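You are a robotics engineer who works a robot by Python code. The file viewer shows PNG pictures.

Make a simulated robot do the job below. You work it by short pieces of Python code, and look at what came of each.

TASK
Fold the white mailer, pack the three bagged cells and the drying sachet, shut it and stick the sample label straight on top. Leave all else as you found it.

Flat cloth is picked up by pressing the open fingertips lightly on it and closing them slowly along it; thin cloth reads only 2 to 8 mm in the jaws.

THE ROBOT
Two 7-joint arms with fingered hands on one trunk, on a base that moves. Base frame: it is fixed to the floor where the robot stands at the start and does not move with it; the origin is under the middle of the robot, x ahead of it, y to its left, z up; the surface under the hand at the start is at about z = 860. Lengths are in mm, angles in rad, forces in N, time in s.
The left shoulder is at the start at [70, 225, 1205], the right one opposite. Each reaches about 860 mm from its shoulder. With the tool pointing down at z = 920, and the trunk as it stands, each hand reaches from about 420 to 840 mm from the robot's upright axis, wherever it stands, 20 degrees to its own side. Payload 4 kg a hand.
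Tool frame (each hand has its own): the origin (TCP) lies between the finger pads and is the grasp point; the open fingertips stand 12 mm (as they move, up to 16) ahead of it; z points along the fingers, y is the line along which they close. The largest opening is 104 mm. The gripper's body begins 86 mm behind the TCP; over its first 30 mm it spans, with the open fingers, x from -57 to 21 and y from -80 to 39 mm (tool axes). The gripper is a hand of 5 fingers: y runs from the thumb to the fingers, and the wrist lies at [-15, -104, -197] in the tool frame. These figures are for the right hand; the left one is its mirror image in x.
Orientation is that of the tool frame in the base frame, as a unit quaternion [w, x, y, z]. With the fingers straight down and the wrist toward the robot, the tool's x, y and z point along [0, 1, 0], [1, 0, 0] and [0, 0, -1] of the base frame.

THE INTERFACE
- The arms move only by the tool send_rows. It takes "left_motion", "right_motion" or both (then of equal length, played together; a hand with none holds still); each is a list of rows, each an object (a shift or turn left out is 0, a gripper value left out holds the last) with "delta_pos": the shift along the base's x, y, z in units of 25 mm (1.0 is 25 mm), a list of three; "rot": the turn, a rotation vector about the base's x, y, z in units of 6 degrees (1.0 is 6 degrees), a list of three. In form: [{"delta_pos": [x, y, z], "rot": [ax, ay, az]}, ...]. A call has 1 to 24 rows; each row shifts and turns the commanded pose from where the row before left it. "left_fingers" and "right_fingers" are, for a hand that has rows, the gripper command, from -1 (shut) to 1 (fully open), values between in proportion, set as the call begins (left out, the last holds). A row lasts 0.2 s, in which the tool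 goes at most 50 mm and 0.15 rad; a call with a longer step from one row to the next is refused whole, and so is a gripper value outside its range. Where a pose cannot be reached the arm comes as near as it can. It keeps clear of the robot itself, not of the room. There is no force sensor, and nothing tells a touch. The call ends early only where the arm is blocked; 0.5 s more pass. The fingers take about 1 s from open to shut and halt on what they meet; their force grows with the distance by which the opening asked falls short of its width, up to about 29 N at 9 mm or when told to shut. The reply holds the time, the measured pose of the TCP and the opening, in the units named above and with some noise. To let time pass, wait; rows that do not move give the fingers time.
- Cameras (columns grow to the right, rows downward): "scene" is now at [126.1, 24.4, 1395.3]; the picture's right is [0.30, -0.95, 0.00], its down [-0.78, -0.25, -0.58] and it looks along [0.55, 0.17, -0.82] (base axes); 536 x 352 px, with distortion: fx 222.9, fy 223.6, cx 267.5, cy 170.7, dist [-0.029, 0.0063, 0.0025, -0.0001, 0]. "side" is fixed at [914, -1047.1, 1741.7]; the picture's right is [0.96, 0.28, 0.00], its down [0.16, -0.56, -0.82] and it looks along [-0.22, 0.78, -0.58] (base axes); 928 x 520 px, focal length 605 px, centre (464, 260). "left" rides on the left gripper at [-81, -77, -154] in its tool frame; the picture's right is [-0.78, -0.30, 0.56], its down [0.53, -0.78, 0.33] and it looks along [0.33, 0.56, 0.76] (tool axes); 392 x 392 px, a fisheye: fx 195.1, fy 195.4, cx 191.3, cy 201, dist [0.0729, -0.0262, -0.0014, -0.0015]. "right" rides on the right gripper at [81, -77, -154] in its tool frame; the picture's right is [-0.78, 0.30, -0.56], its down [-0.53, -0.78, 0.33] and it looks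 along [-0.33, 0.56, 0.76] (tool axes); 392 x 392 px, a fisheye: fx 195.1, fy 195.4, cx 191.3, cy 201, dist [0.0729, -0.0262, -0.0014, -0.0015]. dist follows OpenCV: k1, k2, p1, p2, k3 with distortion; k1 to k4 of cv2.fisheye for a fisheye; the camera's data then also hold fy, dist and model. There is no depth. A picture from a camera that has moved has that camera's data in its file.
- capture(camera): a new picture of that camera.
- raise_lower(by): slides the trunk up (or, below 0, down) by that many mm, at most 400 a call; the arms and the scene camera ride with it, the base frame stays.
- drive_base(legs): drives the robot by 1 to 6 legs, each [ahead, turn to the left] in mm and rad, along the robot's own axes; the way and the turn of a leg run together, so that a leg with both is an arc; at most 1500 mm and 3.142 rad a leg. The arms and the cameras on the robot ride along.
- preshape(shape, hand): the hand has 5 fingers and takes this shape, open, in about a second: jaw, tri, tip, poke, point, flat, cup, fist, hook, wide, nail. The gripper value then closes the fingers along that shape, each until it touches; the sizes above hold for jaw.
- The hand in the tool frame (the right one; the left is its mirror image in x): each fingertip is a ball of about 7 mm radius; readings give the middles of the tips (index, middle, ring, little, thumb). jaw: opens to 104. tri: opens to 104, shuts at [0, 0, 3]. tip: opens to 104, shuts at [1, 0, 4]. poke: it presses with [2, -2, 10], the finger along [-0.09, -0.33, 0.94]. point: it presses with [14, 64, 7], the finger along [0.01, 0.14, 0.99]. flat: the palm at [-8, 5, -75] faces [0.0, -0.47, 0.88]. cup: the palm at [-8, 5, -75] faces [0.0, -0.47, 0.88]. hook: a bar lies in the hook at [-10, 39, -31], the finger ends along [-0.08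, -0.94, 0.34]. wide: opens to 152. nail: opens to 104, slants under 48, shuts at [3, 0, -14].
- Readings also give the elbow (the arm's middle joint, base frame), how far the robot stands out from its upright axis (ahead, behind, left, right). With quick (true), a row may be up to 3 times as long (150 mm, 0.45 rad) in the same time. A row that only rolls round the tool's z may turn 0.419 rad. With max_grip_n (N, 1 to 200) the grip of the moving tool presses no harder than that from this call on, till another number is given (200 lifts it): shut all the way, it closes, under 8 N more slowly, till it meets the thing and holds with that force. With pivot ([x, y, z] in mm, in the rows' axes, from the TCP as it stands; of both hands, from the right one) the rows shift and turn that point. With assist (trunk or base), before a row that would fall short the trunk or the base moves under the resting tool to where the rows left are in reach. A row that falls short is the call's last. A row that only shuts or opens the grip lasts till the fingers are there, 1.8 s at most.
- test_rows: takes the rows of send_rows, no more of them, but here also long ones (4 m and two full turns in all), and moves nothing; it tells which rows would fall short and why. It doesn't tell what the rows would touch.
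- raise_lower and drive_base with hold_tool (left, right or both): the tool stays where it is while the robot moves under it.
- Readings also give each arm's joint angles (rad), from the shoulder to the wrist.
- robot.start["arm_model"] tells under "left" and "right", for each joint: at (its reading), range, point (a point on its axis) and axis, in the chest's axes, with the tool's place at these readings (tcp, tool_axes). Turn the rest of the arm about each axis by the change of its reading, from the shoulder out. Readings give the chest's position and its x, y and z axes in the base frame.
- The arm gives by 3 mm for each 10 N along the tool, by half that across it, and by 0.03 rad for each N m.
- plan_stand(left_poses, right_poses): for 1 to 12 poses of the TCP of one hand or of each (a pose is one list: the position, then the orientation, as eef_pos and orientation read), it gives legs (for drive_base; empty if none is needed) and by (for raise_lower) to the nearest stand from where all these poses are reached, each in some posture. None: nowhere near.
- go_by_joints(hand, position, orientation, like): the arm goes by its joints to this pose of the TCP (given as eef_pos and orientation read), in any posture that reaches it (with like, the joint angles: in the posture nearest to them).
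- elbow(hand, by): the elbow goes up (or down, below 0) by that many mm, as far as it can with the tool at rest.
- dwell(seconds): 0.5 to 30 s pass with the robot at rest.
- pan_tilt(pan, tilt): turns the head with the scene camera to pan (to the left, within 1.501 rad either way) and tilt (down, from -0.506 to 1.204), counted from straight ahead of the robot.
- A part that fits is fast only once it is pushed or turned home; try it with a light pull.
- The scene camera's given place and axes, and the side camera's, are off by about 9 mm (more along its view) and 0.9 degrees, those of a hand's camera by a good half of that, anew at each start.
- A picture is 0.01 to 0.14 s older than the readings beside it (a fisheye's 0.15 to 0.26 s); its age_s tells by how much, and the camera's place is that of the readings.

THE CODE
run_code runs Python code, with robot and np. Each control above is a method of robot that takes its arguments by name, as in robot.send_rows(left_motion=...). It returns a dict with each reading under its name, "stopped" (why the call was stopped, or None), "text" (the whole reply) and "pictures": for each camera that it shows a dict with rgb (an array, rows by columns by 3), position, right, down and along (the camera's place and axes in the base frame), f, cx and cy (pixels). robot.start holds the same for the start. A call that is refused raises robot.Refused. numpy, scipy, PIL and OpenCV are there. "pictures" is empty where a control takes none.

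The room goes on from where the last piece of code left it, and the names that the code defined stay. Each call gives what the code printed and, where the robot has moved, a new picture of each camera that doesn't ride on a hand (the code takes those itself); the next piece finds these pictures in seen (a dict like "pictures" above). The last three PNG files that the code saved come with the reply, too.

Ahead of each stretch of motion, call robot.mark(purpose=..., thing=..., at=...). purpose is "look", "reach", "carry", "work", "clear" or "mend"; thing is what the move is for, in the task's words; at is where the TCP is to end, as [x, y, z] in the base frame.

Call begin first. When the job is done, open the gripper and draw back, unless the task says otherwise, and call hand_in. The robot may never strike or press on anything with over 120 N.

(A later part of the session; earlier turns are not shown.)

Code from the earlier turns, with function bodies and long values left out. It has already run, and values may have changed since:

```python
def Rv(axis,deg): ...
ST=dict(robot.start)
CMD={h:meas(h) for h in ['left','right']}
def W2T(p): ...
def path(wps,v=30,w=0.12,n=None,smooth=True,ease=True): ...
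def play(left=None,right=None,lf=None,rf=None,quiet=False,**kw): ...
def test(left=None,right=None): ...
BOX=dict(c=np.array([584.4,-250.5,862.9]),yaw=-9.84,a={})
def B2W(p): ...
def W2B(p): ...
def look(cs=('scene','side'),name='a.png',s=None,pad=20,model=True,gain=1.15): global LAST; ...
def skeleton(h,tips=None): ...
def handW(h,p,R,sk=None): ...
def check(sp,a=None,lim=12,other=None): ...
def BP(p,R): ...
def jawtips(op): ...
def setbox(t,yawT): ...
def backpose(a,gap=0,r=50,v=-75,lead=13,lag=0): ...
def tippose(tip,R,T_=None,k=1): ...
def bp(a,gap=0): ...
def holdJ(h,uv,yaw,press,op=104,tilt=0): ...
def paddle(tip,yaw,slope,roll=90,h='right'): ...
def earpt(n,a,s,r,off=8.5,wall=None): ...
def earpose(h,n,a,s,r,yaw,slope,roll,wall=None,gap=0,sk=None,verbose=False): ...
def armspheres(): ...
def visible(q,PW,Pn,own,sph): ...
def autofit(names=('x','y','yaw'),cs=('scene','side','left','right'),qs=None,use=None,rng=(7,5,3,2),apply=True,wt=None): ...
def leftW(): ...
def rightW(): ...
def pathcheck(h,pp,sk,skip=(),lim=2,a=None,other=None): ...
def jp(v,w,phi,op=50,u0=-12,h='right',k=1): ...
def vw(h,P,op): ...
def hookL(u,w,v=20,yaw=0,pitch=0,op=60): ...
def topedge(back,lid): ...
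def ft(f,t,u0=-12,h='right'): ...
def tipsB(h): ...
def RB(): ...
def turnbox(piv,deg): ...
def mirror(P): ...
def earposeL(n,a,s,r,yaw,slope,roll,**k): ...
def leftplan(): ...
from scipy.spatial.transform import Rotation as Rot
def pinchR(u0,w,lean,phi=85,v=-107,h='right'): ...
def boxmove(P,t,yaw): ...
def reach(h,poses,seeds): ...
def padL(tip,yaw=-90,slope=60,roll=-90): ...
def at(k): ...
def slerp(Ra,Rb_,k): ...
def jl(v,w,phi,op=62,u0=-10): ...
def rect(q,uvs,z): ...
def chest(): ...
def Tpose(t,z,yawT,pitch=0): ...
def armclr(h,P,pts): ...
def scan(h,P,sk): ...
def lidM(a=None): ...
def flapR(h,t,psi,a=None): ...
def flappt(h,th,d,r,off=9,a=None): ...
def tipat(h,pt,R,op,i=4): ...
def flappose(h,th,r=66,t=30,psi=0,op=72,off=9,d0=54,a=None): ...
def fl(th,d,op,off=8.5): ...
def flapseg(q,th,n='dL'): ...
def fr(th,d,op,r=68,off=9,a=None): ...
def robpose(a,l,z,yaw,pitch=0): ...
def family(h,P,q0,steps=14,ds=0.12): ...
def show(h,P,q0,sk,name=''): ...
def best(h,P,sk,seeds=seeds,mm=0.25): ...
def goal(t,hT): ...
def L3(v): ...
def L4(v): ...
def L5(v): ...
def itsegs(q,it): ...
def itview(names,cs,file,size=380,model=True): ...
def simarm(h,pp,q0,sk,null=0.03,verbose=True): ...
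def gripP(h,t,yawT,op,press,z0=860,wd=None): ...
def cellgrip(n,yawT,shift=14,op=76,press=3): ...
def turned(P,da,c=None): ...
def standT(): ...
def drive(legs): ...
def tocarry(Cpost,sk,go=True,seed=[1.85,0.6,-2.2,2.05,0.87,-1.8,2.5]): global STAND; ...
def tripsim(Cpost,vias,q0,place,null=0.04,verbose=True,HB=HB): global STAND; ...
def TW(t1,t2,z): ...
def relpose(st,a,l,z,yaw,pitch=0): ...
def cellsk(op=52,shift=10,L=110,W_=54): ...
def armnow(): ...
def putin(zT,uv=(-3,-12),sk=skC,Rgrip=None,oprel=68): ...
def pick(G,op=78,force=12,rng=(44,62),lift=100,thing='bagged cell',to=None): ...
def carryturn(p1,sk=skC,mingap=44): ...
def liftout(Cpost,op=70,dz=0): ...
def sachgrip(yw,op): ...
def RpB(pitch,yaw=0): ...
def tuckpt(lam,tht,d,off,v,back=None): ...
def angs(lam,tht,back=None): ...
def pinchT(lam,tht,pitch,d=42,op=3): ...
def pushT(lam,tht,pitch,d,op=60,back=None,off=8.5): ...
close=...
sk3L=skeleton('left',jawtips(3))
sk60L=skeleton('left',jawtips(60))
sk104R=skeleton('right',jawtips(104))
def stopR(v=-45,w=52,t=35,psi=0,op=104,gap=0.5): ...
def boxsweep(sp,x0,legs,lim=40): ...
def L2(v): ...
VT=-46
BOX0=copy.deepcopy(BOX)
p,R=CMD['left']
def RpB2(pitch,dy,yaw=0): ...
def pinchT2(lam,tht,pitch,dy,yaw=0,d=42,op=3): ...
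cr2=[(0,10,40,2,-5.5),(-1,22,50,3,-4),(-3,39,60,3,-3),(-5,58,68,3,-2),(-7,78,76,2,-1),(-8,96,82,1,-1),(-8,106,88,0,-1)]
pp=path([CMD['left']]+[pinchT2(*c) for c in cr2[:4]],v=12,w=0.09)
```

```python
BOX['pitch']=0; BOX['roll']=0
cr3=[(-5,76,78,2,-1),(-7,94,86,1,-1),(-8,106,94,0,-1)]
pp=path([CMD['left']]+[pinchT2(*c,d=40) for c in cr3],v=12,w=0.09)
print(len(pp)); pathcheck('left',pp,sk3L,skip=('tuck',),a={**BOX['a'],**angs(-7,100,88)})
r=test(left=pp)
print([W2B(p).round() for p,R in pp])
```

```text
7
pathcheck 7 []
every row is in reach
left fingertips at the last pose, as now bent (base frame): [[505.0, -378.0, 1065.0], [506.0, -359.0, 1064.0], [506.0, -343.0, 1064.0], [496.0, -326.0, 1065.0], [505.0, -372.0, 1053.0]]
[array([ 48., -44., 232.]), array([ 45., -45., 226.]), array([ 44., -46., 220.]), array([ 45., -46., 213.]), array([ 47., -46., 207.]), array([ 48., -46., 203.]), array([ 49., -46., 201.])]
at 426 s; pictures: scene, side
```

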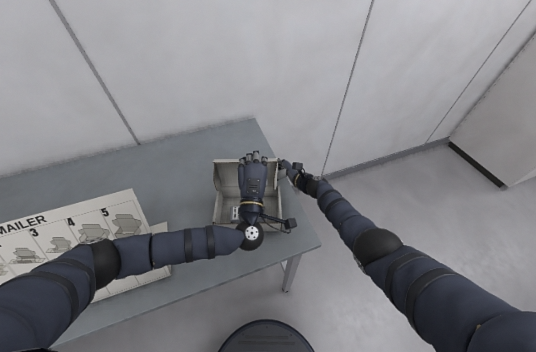

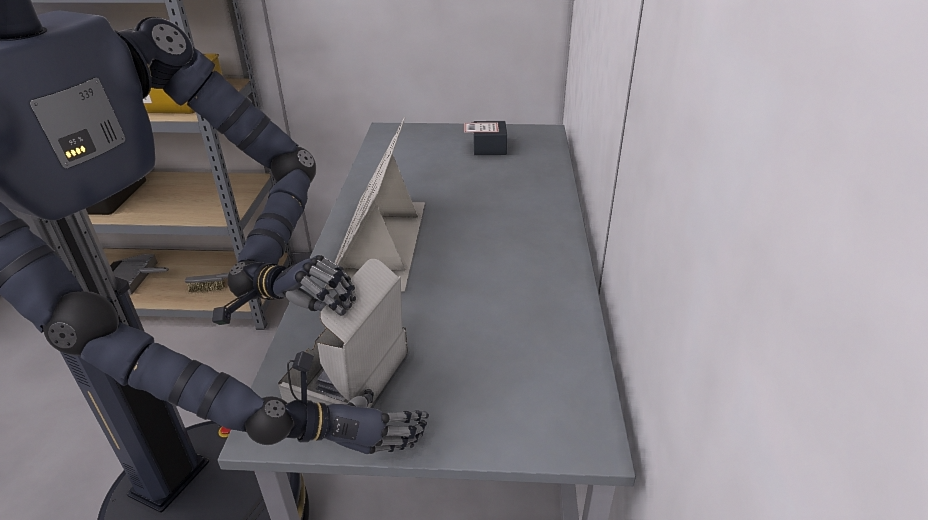

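```python
oth=handW('right',*CMD['right'],sk104R)
ok=pathcheck('left',pp,sk3L,skip=('tuck',),a={**BOX['a'],**angs(-7,100,88)},other=oth)
print([check(handW('left',*P,sk3L),{**BOX['a'],**angs(-7,100,88)},lim=25,other=oth) for P in pp[-2:]])
```

```text
pathcheck 7 []
[['tuck:idx -2.1'], ['front:wrist 22.2', 'tuck:mid -3.9']]
at 426 s; pictures: none, as the robot has not moved
```

```python
play(left=pp)
BOX['a'].update(angs(-8,104,88))
_=autofit(('x','y','yaw','lid','tuck','pitch','roll'),('scene','side','left','right'))
look(('side','left'),'a.png',pad=30); look(('scene','right'),'b.png',pad=30)
print(tipsB('left')); print(tipsB('right'))
```

```text
["left joints allow a turn about the tool's z of: [4.712, -0.873]"]
t 429.8 rows 7
left T [ 218.5  128.6 1065.7] err [-2.5  0.   3.4] rot [ 0.3 -0.5 -0.1] gap 0.0 elbowT [  -2.  452. 1132.] q [ 0.6   0.11 -1.56  0.92 -1.66 -1.65  2.31]
n {'scene': 105, 'side': 51, 'left': 64, 'right': 27} med 0.17 T [190.  188.  861.5] yawT -19.22 {'lid': (-2.7, 0.4), 'tuck': (106.1, 0.6), 'pitch': (0.2, 0.3), 'roll': (-0.6, 0.1)}
side box (247, 247, 436, 464) scale 3.687
left box (0, 0, 392, 392) scale 2.041
scene box (182, 126, 311, 262) scale 5.882
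right box (0, 0, 392, 392) scale 2.041
[[ 48.5 -53.4 206.7]
 [ 46.7 -37.1 206.7]
 [ 44.6 -21.  206.3]
 [ 33.4  -4.1 203.9]
 [ 48.7 -48.1 194.7]]
[[ 199.6  -63.3   57.7]
 [ 199.5  -70.8   43.4]
 [ 198.   -82.1   30.3]
 [ 191.9 -105.9   25.8]
 [  83.1  -52.6   53.9]]
at 437 s; pictures: scene, side, a.png, b.png
```

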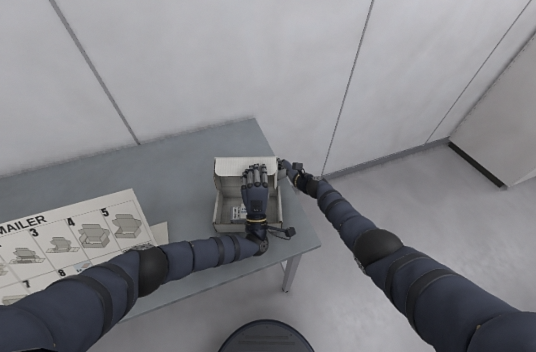

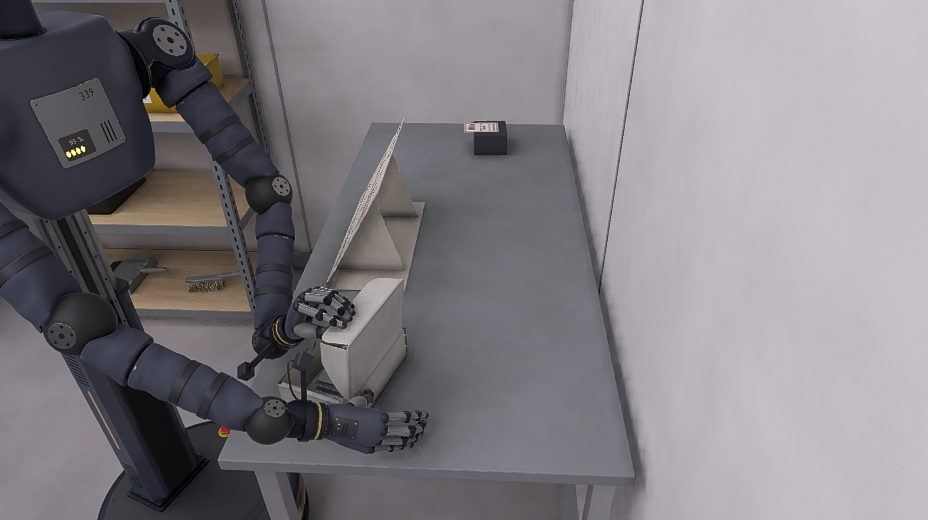

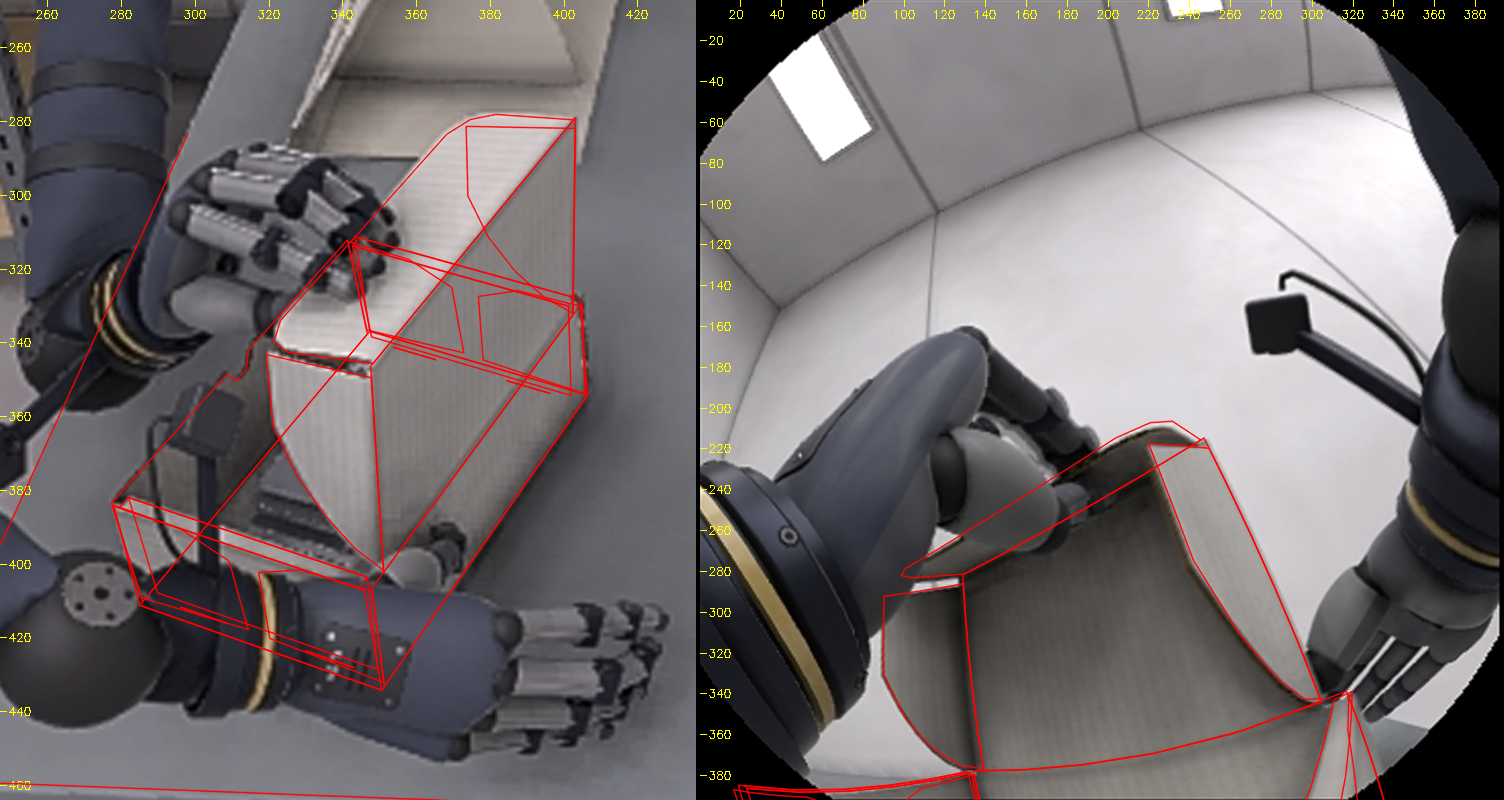

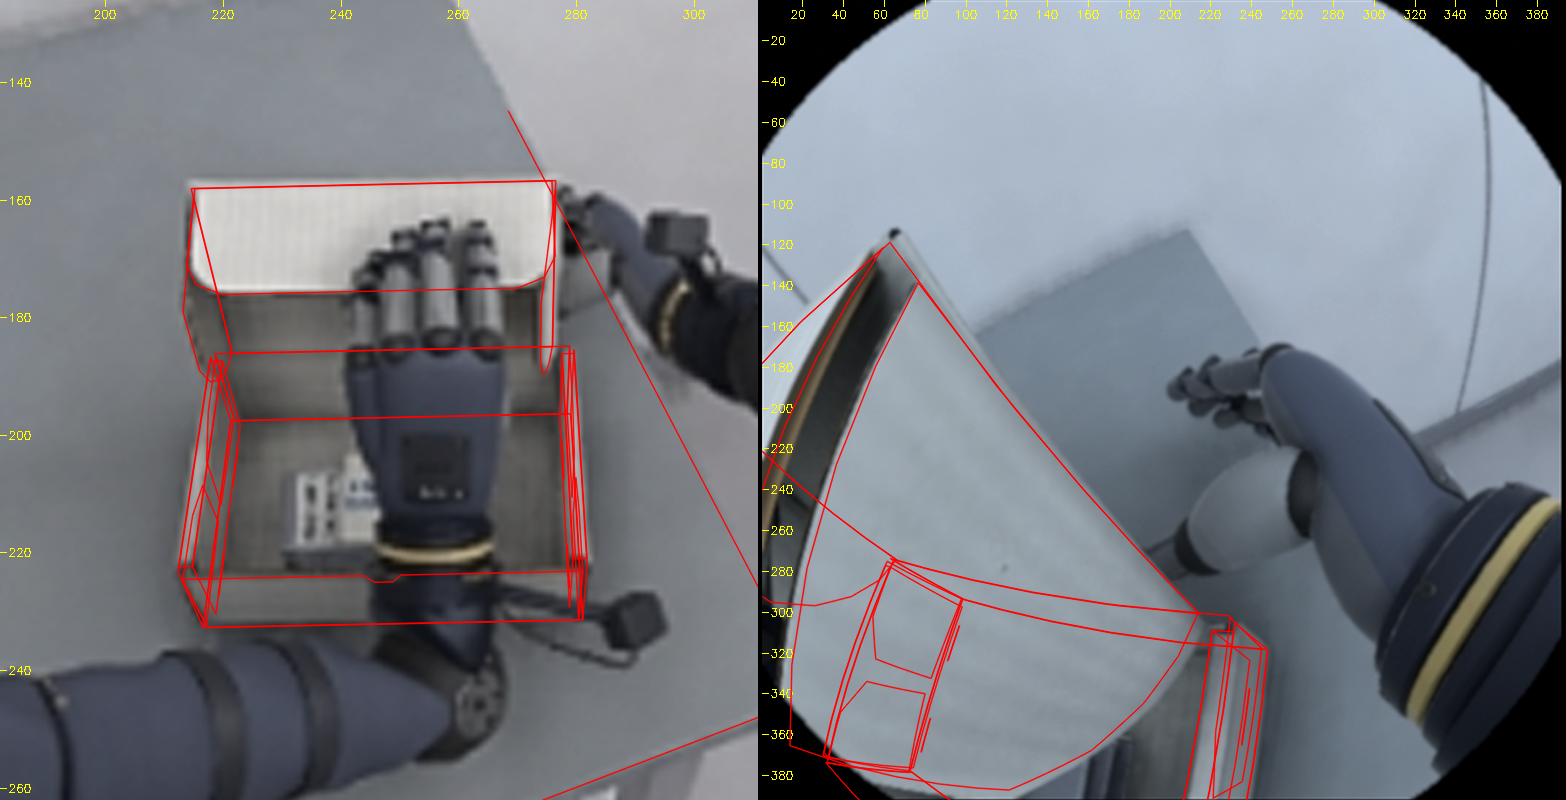

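```python
BOX['pitch']=0; BOX['roll']=0
_=autofit(('dL','dR'),('scene','side','left','right'),rng=(4,3,2))
_=autofit(('x','y','yaw','back','front','lid','tuck'),('scene','side','left','right'),rng=(3,2),apply=False)
def closepath(cl,n_per=2):
    c=np.array(cl,float); out=[]
    for i in range(len(c)-1):
        for s in np.linspace(0,1,n_per+1)[1:]: out.append(c[i]*(1-s)+c[i+1]*s)
    return out
for c in close:
    P=pushT(*c); a={**BOX['a'],**angs(c[0],c[1],88)}
    print(c,W2B(P[0]).round(),check(handW('left',*P,sk60L),a,lim=14,other=oth))
pp=path([CMD['left']]+[pushT(*c) for c in close],v=16,w=0.1)
print(len(pp)); r=test(left=pp)
tr=simarm('left',pp,np.array(ST['left_joint angles']),sk60L,0.04)
print(jawtips(60))
```

```text
n {'scene': 102, 'side': 49, 'left': 66, 'right': 20} med 0.18 T [190.  188.  861.5] yawT -19.22 {'dL': (89.5, 0.7), 'dR': (99.1, 0.4)}
n {'scene': 109, 'side': 47, 'left': 62, 'right': 21} med 0.22 T [191.7 188.6 861.5] yawT -19.28 {'back': (92.7, 1.2), 'front': (86.3, 1.0), 'lid': (-9.4, 1.6), 'tuck': (107.5, 0.6)}
(0, 102, 78, 41) [ 17. -46. 173.] ['tuck:idx -0.0']
(12, 103, 66, 38) [-15. -46. 166.] ['tuck:mid -0.1']
(25, 104, 54, 35) [-44. -46. 154.] ['tuck:mid -0.2']
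(38, 104, 44, 32) [-69. -46. 139.] ['tuck:mid -0.2']
(50, 105, 37, 30) [-85. -46. 119.] ['tuck:mid -0.3']
(60, 105, 33, 28.5) [-95. -46. 100.] ['lid:mid 12.0', 'tuck:mid -0.3']
(68, 104, 32, 27.5) [-100.  -46.   83.] ['lid:mid 8.6', 'tuck:mid -0.3']
(75, 102, 32, 26.5) [-103.  -46.   67.] ['front:idx 4.1', 'lid:mid 6.4', 'tuck:mid -0.3']
15
every row is in reach
left fingertips at the last pose, as now bent (base frame): [[355.0, -361.0, 927.0], [356.0, -343.0, 929.0], [357.0, -326.0, 930.0], [351.0, -309.0, 941.0], [345.0, -353.0, 922.0]]
rows 15 err 0.0 margin 0.39 armclr 138.5 @ 0 handclr 236.9 @ 0 end q [ 0.16  0.32 -1.26  1.72 -0.97 -1.25  1.56] elbow [ -94.  562. 1093.]
[[  6.     36.712   7.071]
 [-10.827  37.      7.533]
 [-27.346  37.423   3.648]
 [-42.577  37.115 -12.621]
 [  0.    -37.712   5.84 ]]
at 445 s; pictures: scene, side
```

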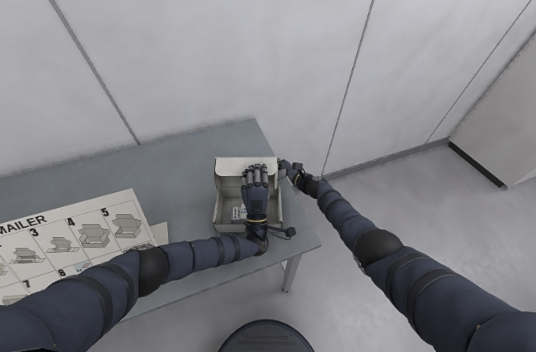

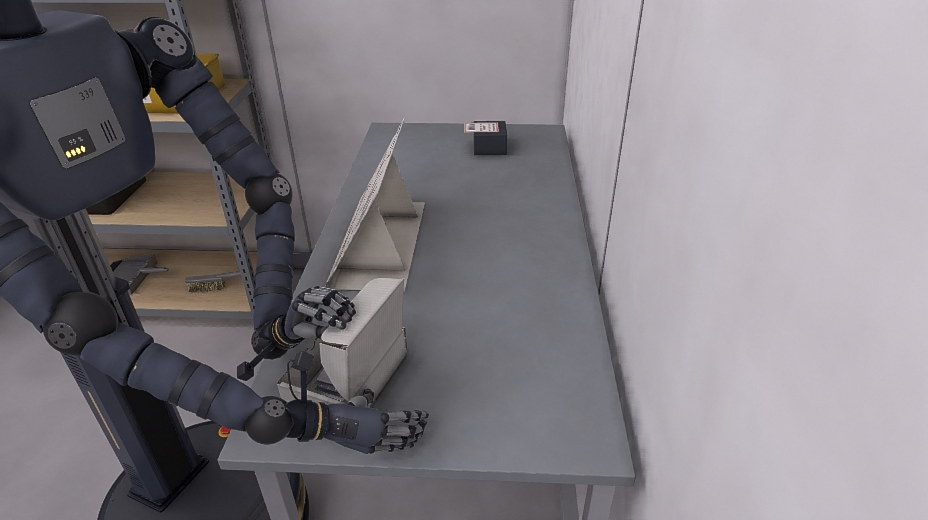

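```python
robot.mark(purpose='work',thing='lid of the white mailer',at=pushT(*close[-1])[0].round().tolist())
pp=path([CMD['left']]+[pushT(*c) for c in close[:3]],v=14,w=0.1)
print(len(pp))
play(left=pp,lf=2*60/104-1)
BOX['a'].update(angs(25,104,88))
_=autofit(('x','y','yaw','lid','tuck'),('scene','side','left','right'))
look(('side','left'),'a.png',pad=30); look(('scene','right'),'b.png',pad=30)
print(tipsB('left'))
```

```text
9
["left joints allow a turn about the tool's z of: [3.665, -1.396]"]
t 447.5 rows 9
left T [ 130.9  158.8 1018. ] err [-2.   0.1  2.3] rot [-0.4 -0.1  0. ] gap 58.5 elbowT [ -20.  541. 1119.] q [ 0.43  0.36 -1.49  1.71 -1.15 -1.44  1.74]
n {'scene': 94, 'side': 38, 'left': 104, 'right': 13} med 0.23 T [185.2 188.7 861.5] yawT -19.26 {'lid': (17.4, 0.3), 'tuck': (102.4, 0.6)}
side box (244, 244, 433, 463) scale 3.653
left box (0, 0, 392, 392) scale 2.041
scene box (182, 140, 312, 263) scale 6.504
right box (0, 0, 392, 392) scale 2.041
[[-18.3 -51.8 181.1]
 [-16.8 -35.3 184.1]
 [-19.8 -18.2 187.3]
 [-28.3  -3.3 195.4]
 [-60.7 -45.2 123.3]]
at 448 s; pictures: scene, side, a.png, b.png
```

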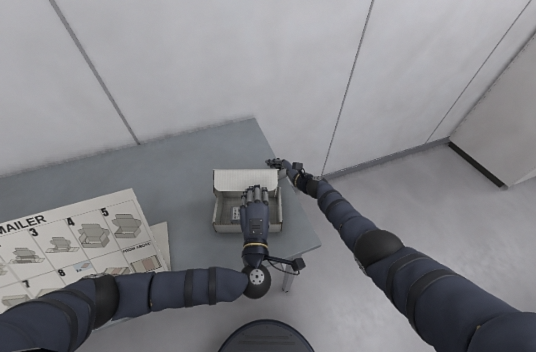

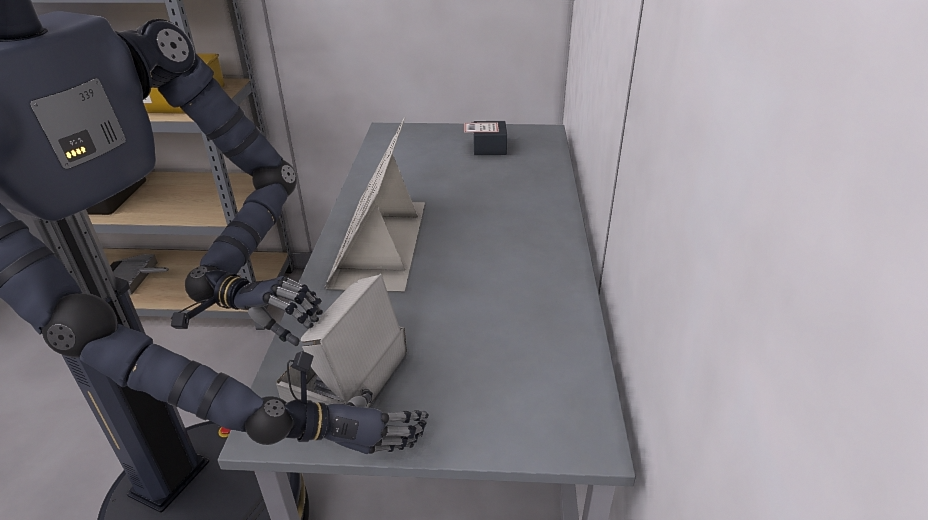

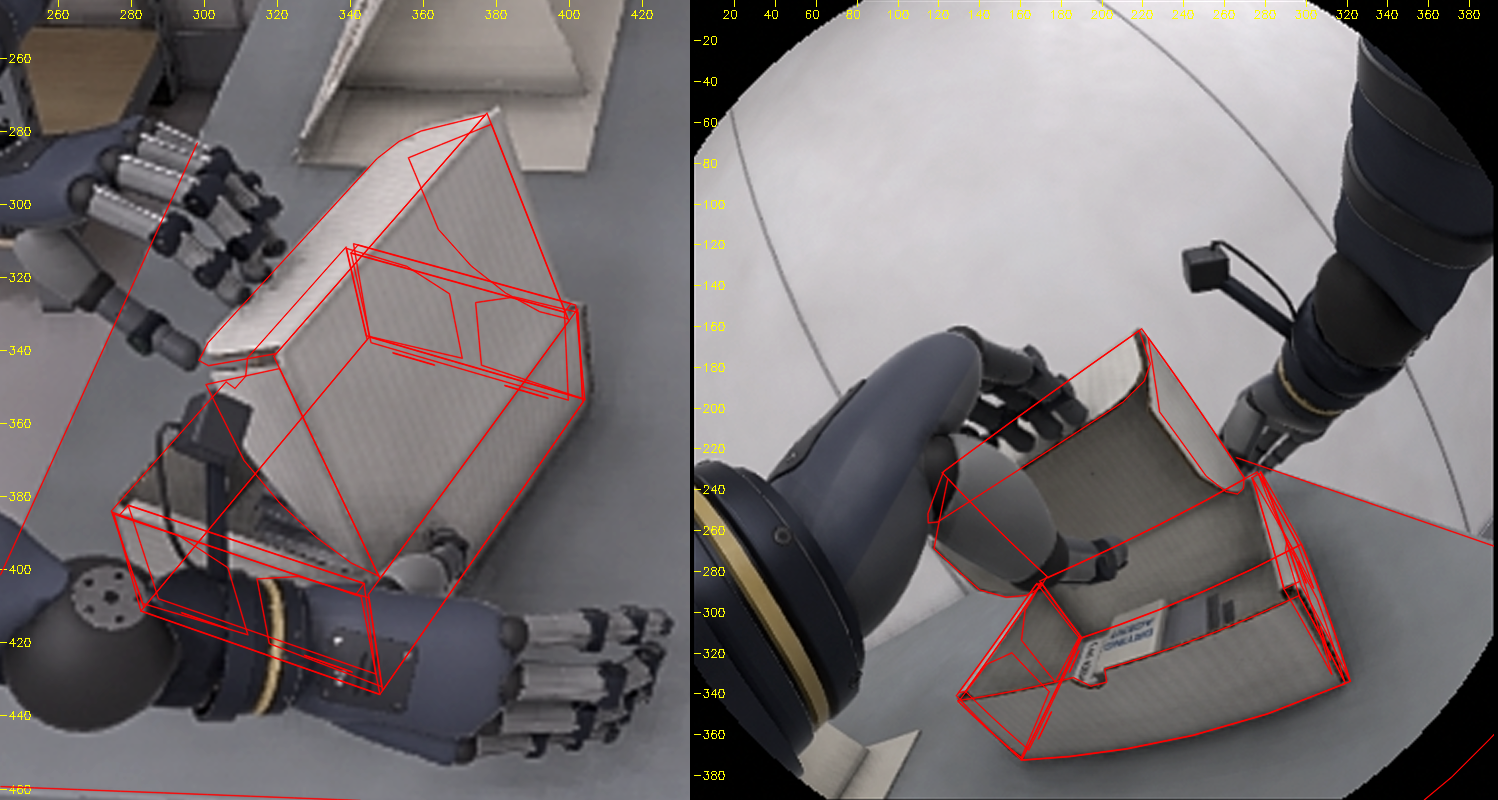

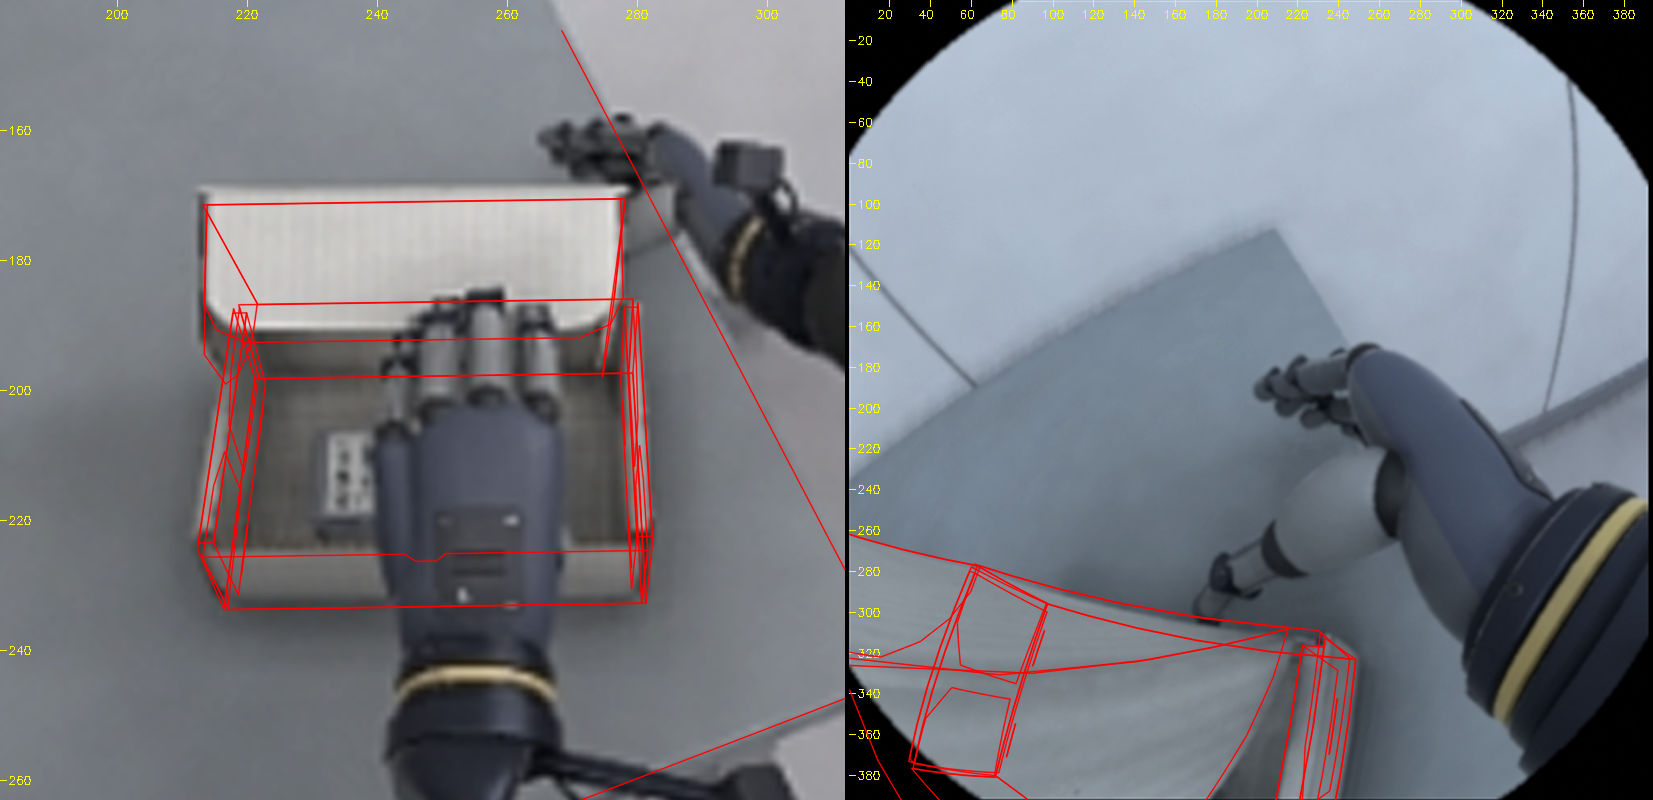

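```python
setbox((189,188.3),-19.25)
_=autofit(('x','y','yaw','lid','tuck'),('scene','side','left','right'),rng=(4,3,2))
_=autofit(('x','y','yaw','lid','tuck'),('scene','side'),rng=(4,3,2),apply=False)
_=autofit(('x','y','yaw','lid','tuck'),('left',),rng=(4,3,2),apply=False)
_=autofit(('x','y','yaw','lid','tuck','back','front','pitch'),('scene','side','left','right'),rng=(3,2),apply=False)
```

```text
n {'scene': 97, 'side': 39, 'left': 103, 'right': 12} med 0.28 T [185.4 189.2 861.5] yawT -19.31 {'lid': (16.1, 0.3), 'tuck': (102.5, 0.5)}
n {'scene': 97, 'side': 41} med 0.15 T [187.1 189.3 861.5] yawT -20.01 {'lid': (16.3, 0.4), 'tuck': (100.4, 0.6)}
n {'left': 104} med 0.13 T [183.4 189.5 861.5] yawT -19.43 {'lid': (16.7, 0.6), 'tuck': (101.9, 1.5)}
n {'scene': 98, 'side': 44, 'left': 104, 'right': 13} med 0.27 T [186.9 188.4 861.5] yawT -19.32 {'lid': (7.7, 2.0), 'tuck': (105.8, 1.1), 'back': (93.6, 1.3), 'front': (86.1, 1.0), 'pitch': (-0.4, 0.4)}
at 448 s; pictures: none, as the robot has not moved
```

```python
setbox((186.5,189),-19.4); BOX['a'].update({'back':90,'lid':14.5,'tuck':102,'front':86.5})
print(tipsB('right')[4], tipsB('left'))
def cgrip(lam,tht,d,op=48,off=8.5,back=90,v=VT,lift=(0,0),dp=0):
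    t=jawtips(op)*[-1,1,1]; f=(t[0]+t[1])/2; th=t[4]; D=np.hypot(*(f-th)[1:])
    c=np.radians(180-tht); td=np.array([np.cos(c),-np.sin(c)]); tn=np.array([-np.sin(c),-np.cos(c)])
    T=d*td+off*tn; db=off-T[1]; da=np.sqrt(max(D*D-db*db,1)); an=np.degrees(np.arctan2(db,da))
    tilt=np.degrees(np.arctan2((f-th)[2],(f-th)[1]))
    pitch=lam-90+an+tilt+dp; R=RpB(pitch)
    p=tuckpt(lam,tht,d,off,v,back)-R@th+RB()@np.array([lift[0],0,lift[1]])
    return (p,R),pitch,T[0]+da
sk48L=skeleton('left',jawtips(48))
for c in [(10,104,50),(20,104,48),(35,104,45),(50,105,41),(60,105,38),(68,104,35),(74,102,32)]:
    P,pi,e=cgrip(*c); a={**BOX['a'],**angs(c[0],c[1],90)}
    print(c,round(pi),round(e),W2B(P[0]).round(),check(handW('left',*P,sk48L),a,lim=10,other=oth))
```

```text
[ 83.  -53.5  54.1] [[-19.4 -52.6 181.1]
 [-17.9 -36.1 184.1]
 [-20.9 -19.  187.3]
 [-29.5  -4.1 195.4]
 [-61.8 -46.1 123.3]]
(10, 104, 50) -8 25 [ 30. -46. 195.] ['lid:idx -0.1', 'tuck:thumb -0.5']
(20, 104, 48) -3 29 [ 12. -46. 184.] ['lid:idx -0.0', 'tuck:thumb -0.5']
(35, 104, 45) 6 34 [-12. -46. 164.] ['lid:idx -0.0', 'tuck:thumb -0.5']
(50, 105, 41) 15 40 [-29. -46. 140.] ['lid:mid -0.0', 'tuck:thumb -0.5']
(60, 105, 38) 20 43 [-38. -46. 122.] ['lid:mid -0.0', 'tuck:thumb -0.5']
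(68, 104, 35) 25 44 [-42. -46. 108.] ['lid:mid -0.0', 'tuck:thumb -0.5']
(74, 102, 32) 27 45 [-45. -46.  97.] ['front:thumb 0.0', 'lid:mid -0.1', 'tuck:thumb -0.5']
at 448 s; pictures: none, as the robot has not moved
```

```python
def LB(u,w,pitch,v=VT): return B2W([u,v,w]),RpB(pitch)
wp=[CMD['left'],LB(-44,205,36),LB(-22,250,10),LB(25,256,-6)]
pp=path(wp,v=26,w=0.13)
for a in (angs(14.5,102,90),angs(8,60,90),angs(12,75,90)):
    print([ (i,[s for s in check(handW('left',*P,sk60L),a,lim=4,other=oth)]) for i,P in enumerate(pp) if check(handW('left',*P,sk60L),a,lim=4,other=oth)])
print(len(pp)); r=test(left=pp+path([pp[-1],cgrip(10,104,50)[0],cgrip(35,104,45)[0],cgrip(60,105,38)[0],cgrip(74,102,32)[0]]))
tr=simarm('left',pp,np.array(ST['left_joint angles']),sk60L,0.04)
```

```text
[(0, ['tuck:mid 0.4'])]
[(2, ['tuck:mid -1.9']), (3, ['tuck:idx -7.2']), (4, ['tuck:mid 1.3'])]
[(0, ['tuck:mid -5.9']), (1, ['tuck:ring -8.2']), (2, ['tuck:mid 2.2'])]
10
every row is in reach
left fingertips at the last pose, as now bent (base frame): [[439.0, -369.0, 972.0], [441.0, -351.0, 973.0], [442.0, -335.0, 976.0], [439.0, -320.0, 987.0], [373.0, -354.0, 939.0]]
rows 10 err 0.0 margin 0.22 armclr 119.9 @ 9 handclr 259.5 @ 0 end q [ 0.77  0.14 -0.81  1.71  0.26 -1.78  0.86] elbow [  54.  445. 1179.]
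at 448 s; pictures: scene, side
```

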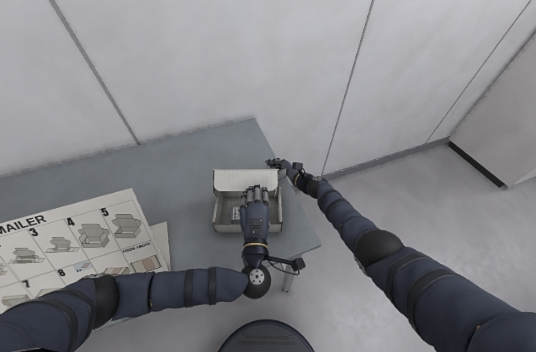

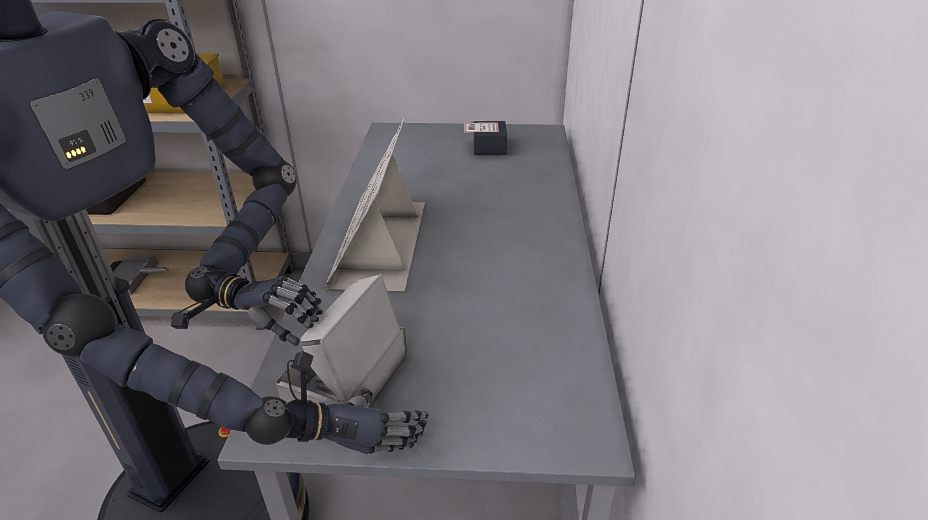

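```python
robot.mark(purpose='mend',thing='lid and tuck flap of the white mailer (fingertips slid to the edge)',at=cgrip(12,104,50)[0][0].round().tolist())
wp=[CMD['left'],LB(-48,203,36),LB(-38,245,14),LB(18,254,-4)]
pp=path(wp,v=28,w=0.14)
play(left=pp)
BOX['a'].update(angs(10,68,90))
look(('side','left'),'a.png',pad=30)
```

```text
["left joints allow a turn about the tool's z of: [2.967, -0.524]"]
t 451.1 rows 9
left T [ 187.   138.3 1113.4] err [-1.2 -1.3 -2.1] rot [-0.4 -0.1  0.1] gap 59.2 elbowT [  71.  466. 1195.] q [ 0.83  0.22 -0.94  1.77  0.32 -1.74  1.  ]
side box (244, 235, 434, 463) scale 3.509
left box (0, 0, 392, 392) scale 2.041
at 453 s; pictures: scene, side, a.png
```

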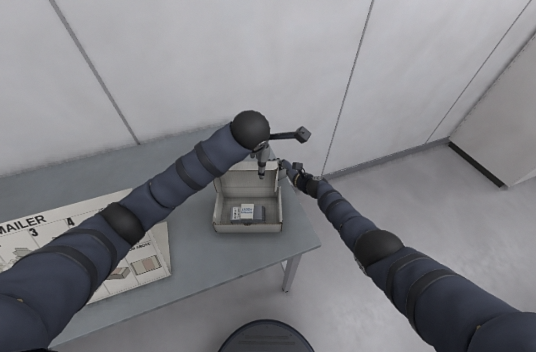

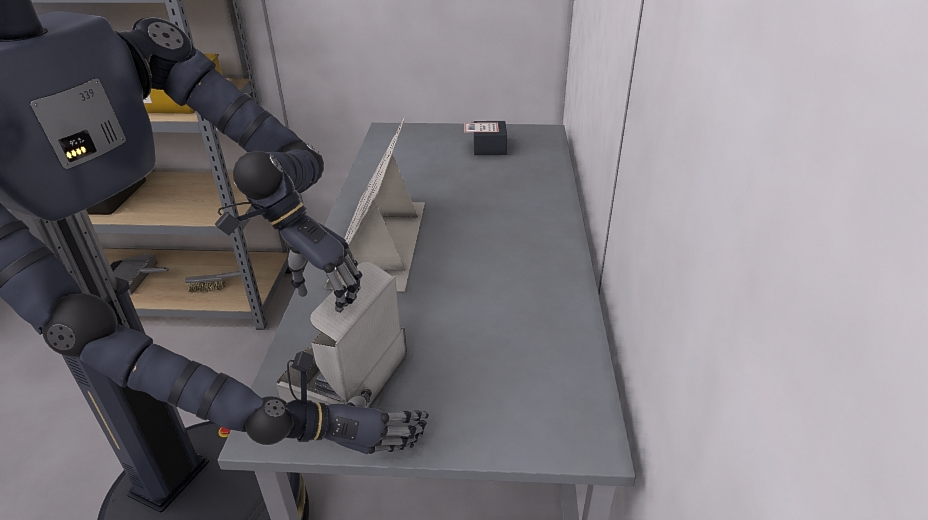

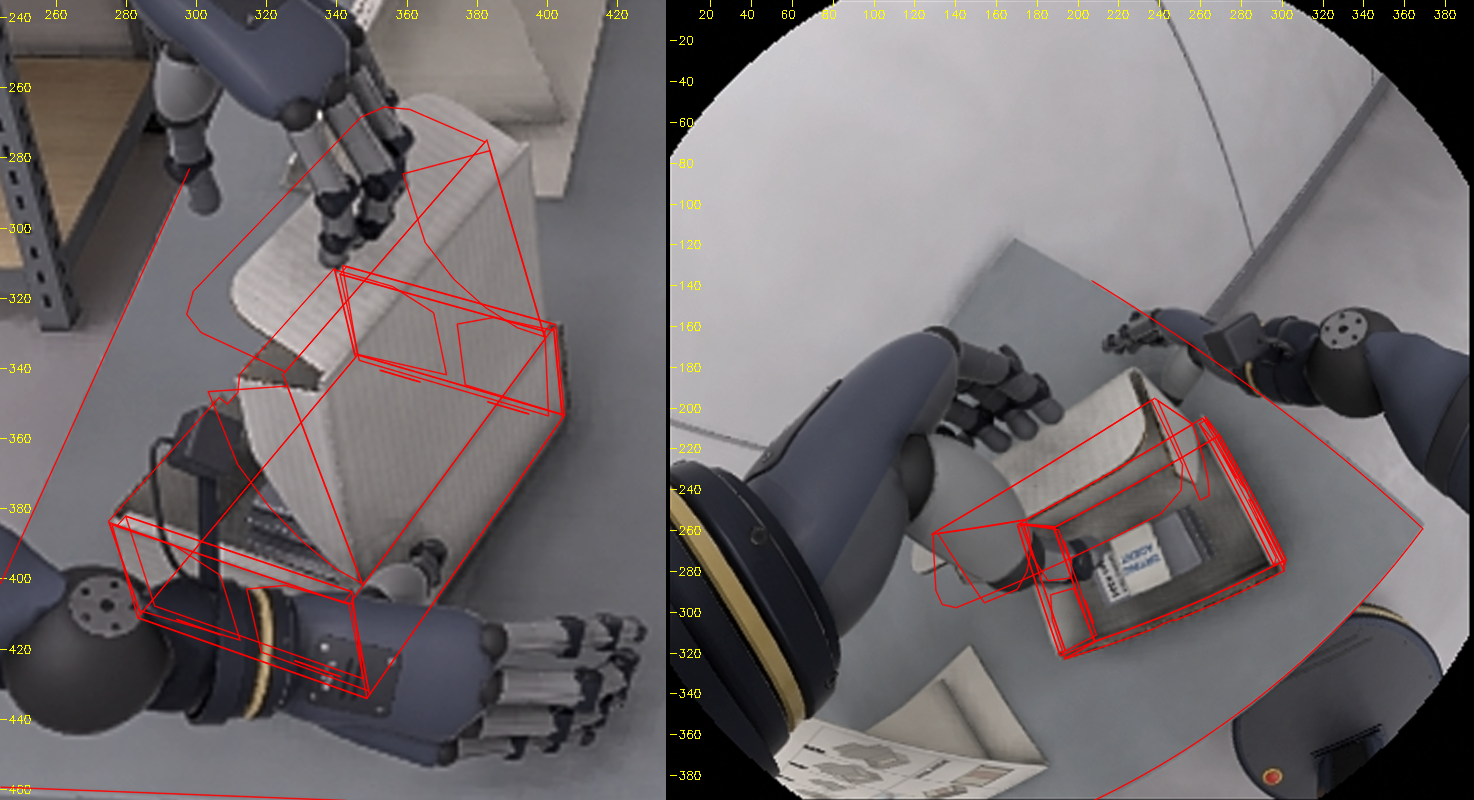

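```python
BOX['a'].update(angs(1.5,66,90))
_=autofit(('x','y','yaw','lid','tuck'),('scene','side','left','right'))
_=autofit(('x','y','yaw','lid','tuck','back'),('scene','side','left','right'),rng=(3,2),apply=False)
look(('side','left'),'a.png',pad=30)
print(tipsB('left'),tipsB('right')[4]); print(W2B(tuckpt(BOX['a']['lid'],BOX['a']['tuck'],0,0,VT)),W2B(tuckpt(BOX['a']['lid'],BOX['a']['tuck'],64,0,VT)))
```

```text
n {'scene': 110, 'side': 48, 'left': 99, 'right': 10} med 0.22 T [186.9 189.7 861.5] yawT -19.58 {'lid': (1.0, 0.3), 'tuck': (61.8, 0.9)}
n {'scene': 110, 'side': 48, 'left': 101, 'right': 10} med 0.2 T [187.  189.9 861.5] yawT -19.63 {'lid': (1.2, 1.9), 'tuck': (61.6, 1.3), 'back': (89.9, 1.2)}
side box (245, 231, 435, 463) scale 3.448
left box (0, 0, 392, 392) scale 2.041
[[ 53.6 -54.3 245.5]
 [ 53.7 -37.7 245.7]
 [ 54.3 -20.6 249.7]
 [ 57.2  -5.6 261.3]
 [-21.1 -47.5 250.7]] [ 85.1 -52.1  52.4]
[ 68.689 -46.    207.98 ] [ 11.756 -46.    237.215]
at 462 s; pictures: a.png
```

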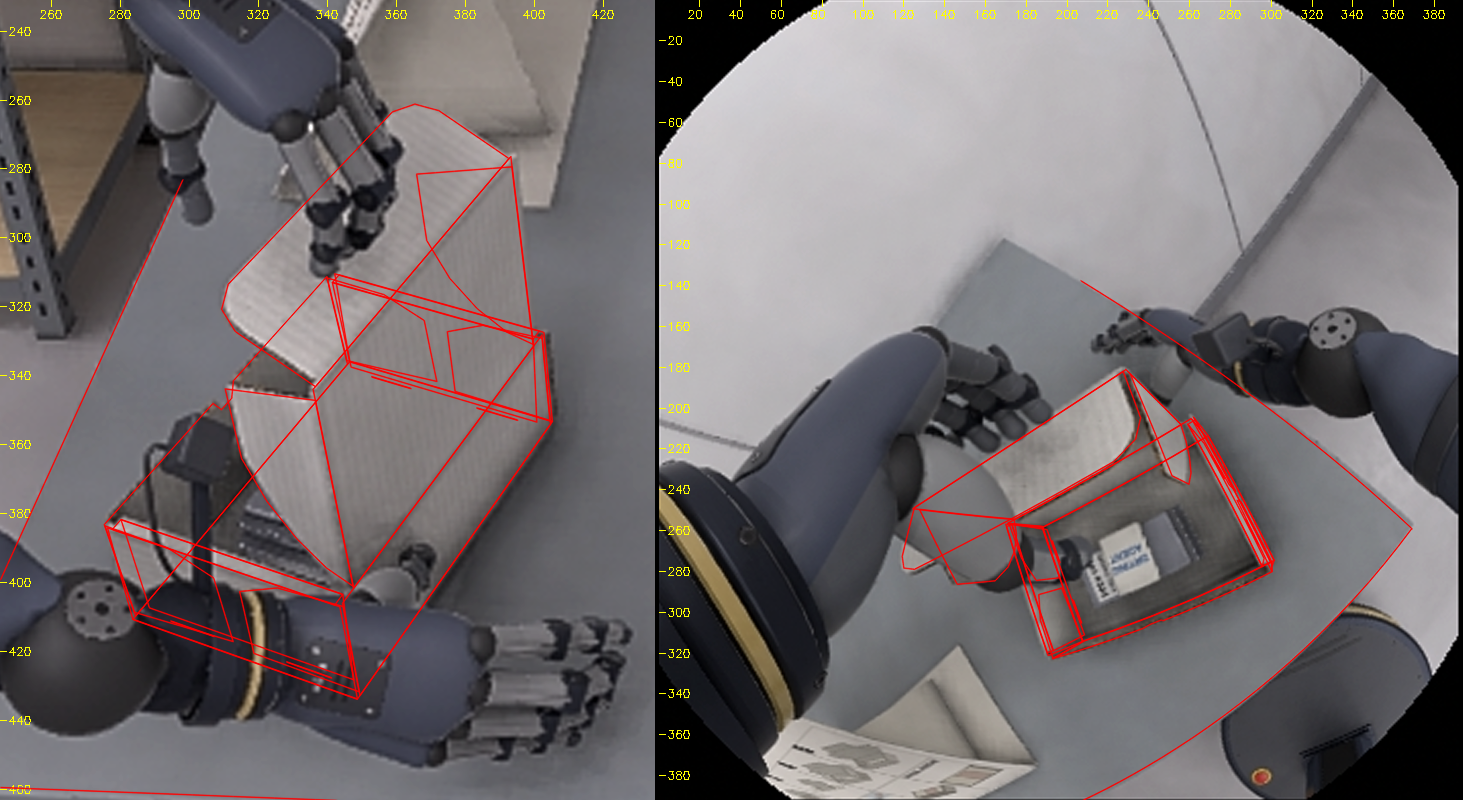

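```python
arc=[(10,103,50),(20,104,48),(35,104,45),(48,105,42)]
wp=[CMD['left'],LB(46,256,-6),LB(58,241,-8),LB(50,214,-10)]+[cgrip(*c)[0] for c in arc]
pp=path(wp,v=17,w=0.1)
print(len(pp)); r=test(left=pp)
tr=simarm('left',pp,np.array(ST['left_joint angles']),sk48L,0.04)
if 'every row' in r['text']:
    pr=(CMD['right'][0]-4*RB()[:,0],CMD['right'][1])
    robot.mark(purpose='work',thing='lid of the white mailer',at=pp[-1][0].round().tolist())
    play(left=pp,right=path([CMD['right'],pr],n=4),lf=2*48/104-1)
    BOX['a'].update(angs(48,104,90))
    _=autofit(('x','y','yaw','lid','tuck'),('scene','side','left','right'))
    look(('side','left'),'a.png',pad=30); look(('scene','right'),'b.png',pad=30)
    print(tipsB('left'),tipsB('right')[4])
```

```text
12
every row is in reach
left fingertips at the last pose, as now bent (base frame): [[459.0, -371.0, 1009.0], [461.0, -354.0, 1009.0], [462.0, -337.0, 1013.0], [462.0, -322.0, 1025.0], [387.0, -355.0, 992.0]]
rows 12 err 0.0 margin 0.28 armclr 107.4 @ 1 handclr 267.0 @ 11 end q [ 0.6   0.36 -1.26  1.87 -0.18 -1.46  1.32] elbow [  25.  529. 1147.]
["left joints allow a turn about the tool's z of: [4.538, -1.047]", "right joints allow a turn about the tool's z of: [0.0, 0.0]"]
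t 466.8 rows 12
left T [ 143.8  156.  1004.4] err [-1.6  0.4  0. ] rot [-0.4  0.   0.2] gap 50.0 elbowT [  17.  528. 1139.] q [ 0.55  0.35 -1.22  1.87 -0.21 -1.45  1.28]
right T [297.4  85.  914.7] err [-1.3  0.4  0.2] rot [ 0.1  0.1 -0.2] gap 97.4 elbowT [-143.    7. 1147.] q [ 0.63  0.03 -0.53  0.55  1.91 -0.45 -0.51]
n {'scene': 15, 'side': 14, 'left': 90, 'right': 15} med 0.15 T [185.3 189.7 861.5] yawT -19.29 {'lid': (46.6, 0.3), 'tuck': (95.7, 0.9)}
side box (244, 252, 434, 463) scale 3.791
left box (0, 0, 392, 392) scale 2.041
scene box (182, 156, 312, 263) scale 7.477
right box (0, 0, 392, 392) scale 2.041
[[  3.7 -51.6 146.7]
 [  2.6 -34.7 145.7]
 [  2.  -17.3 149.8]
 [  1.2  -2.8 163. ]
 [-60.9 -44.7 132.4]] [ 80.7 -52.3  52.3]
at 473 s; pictures: scene, side, a.png, b.png
```

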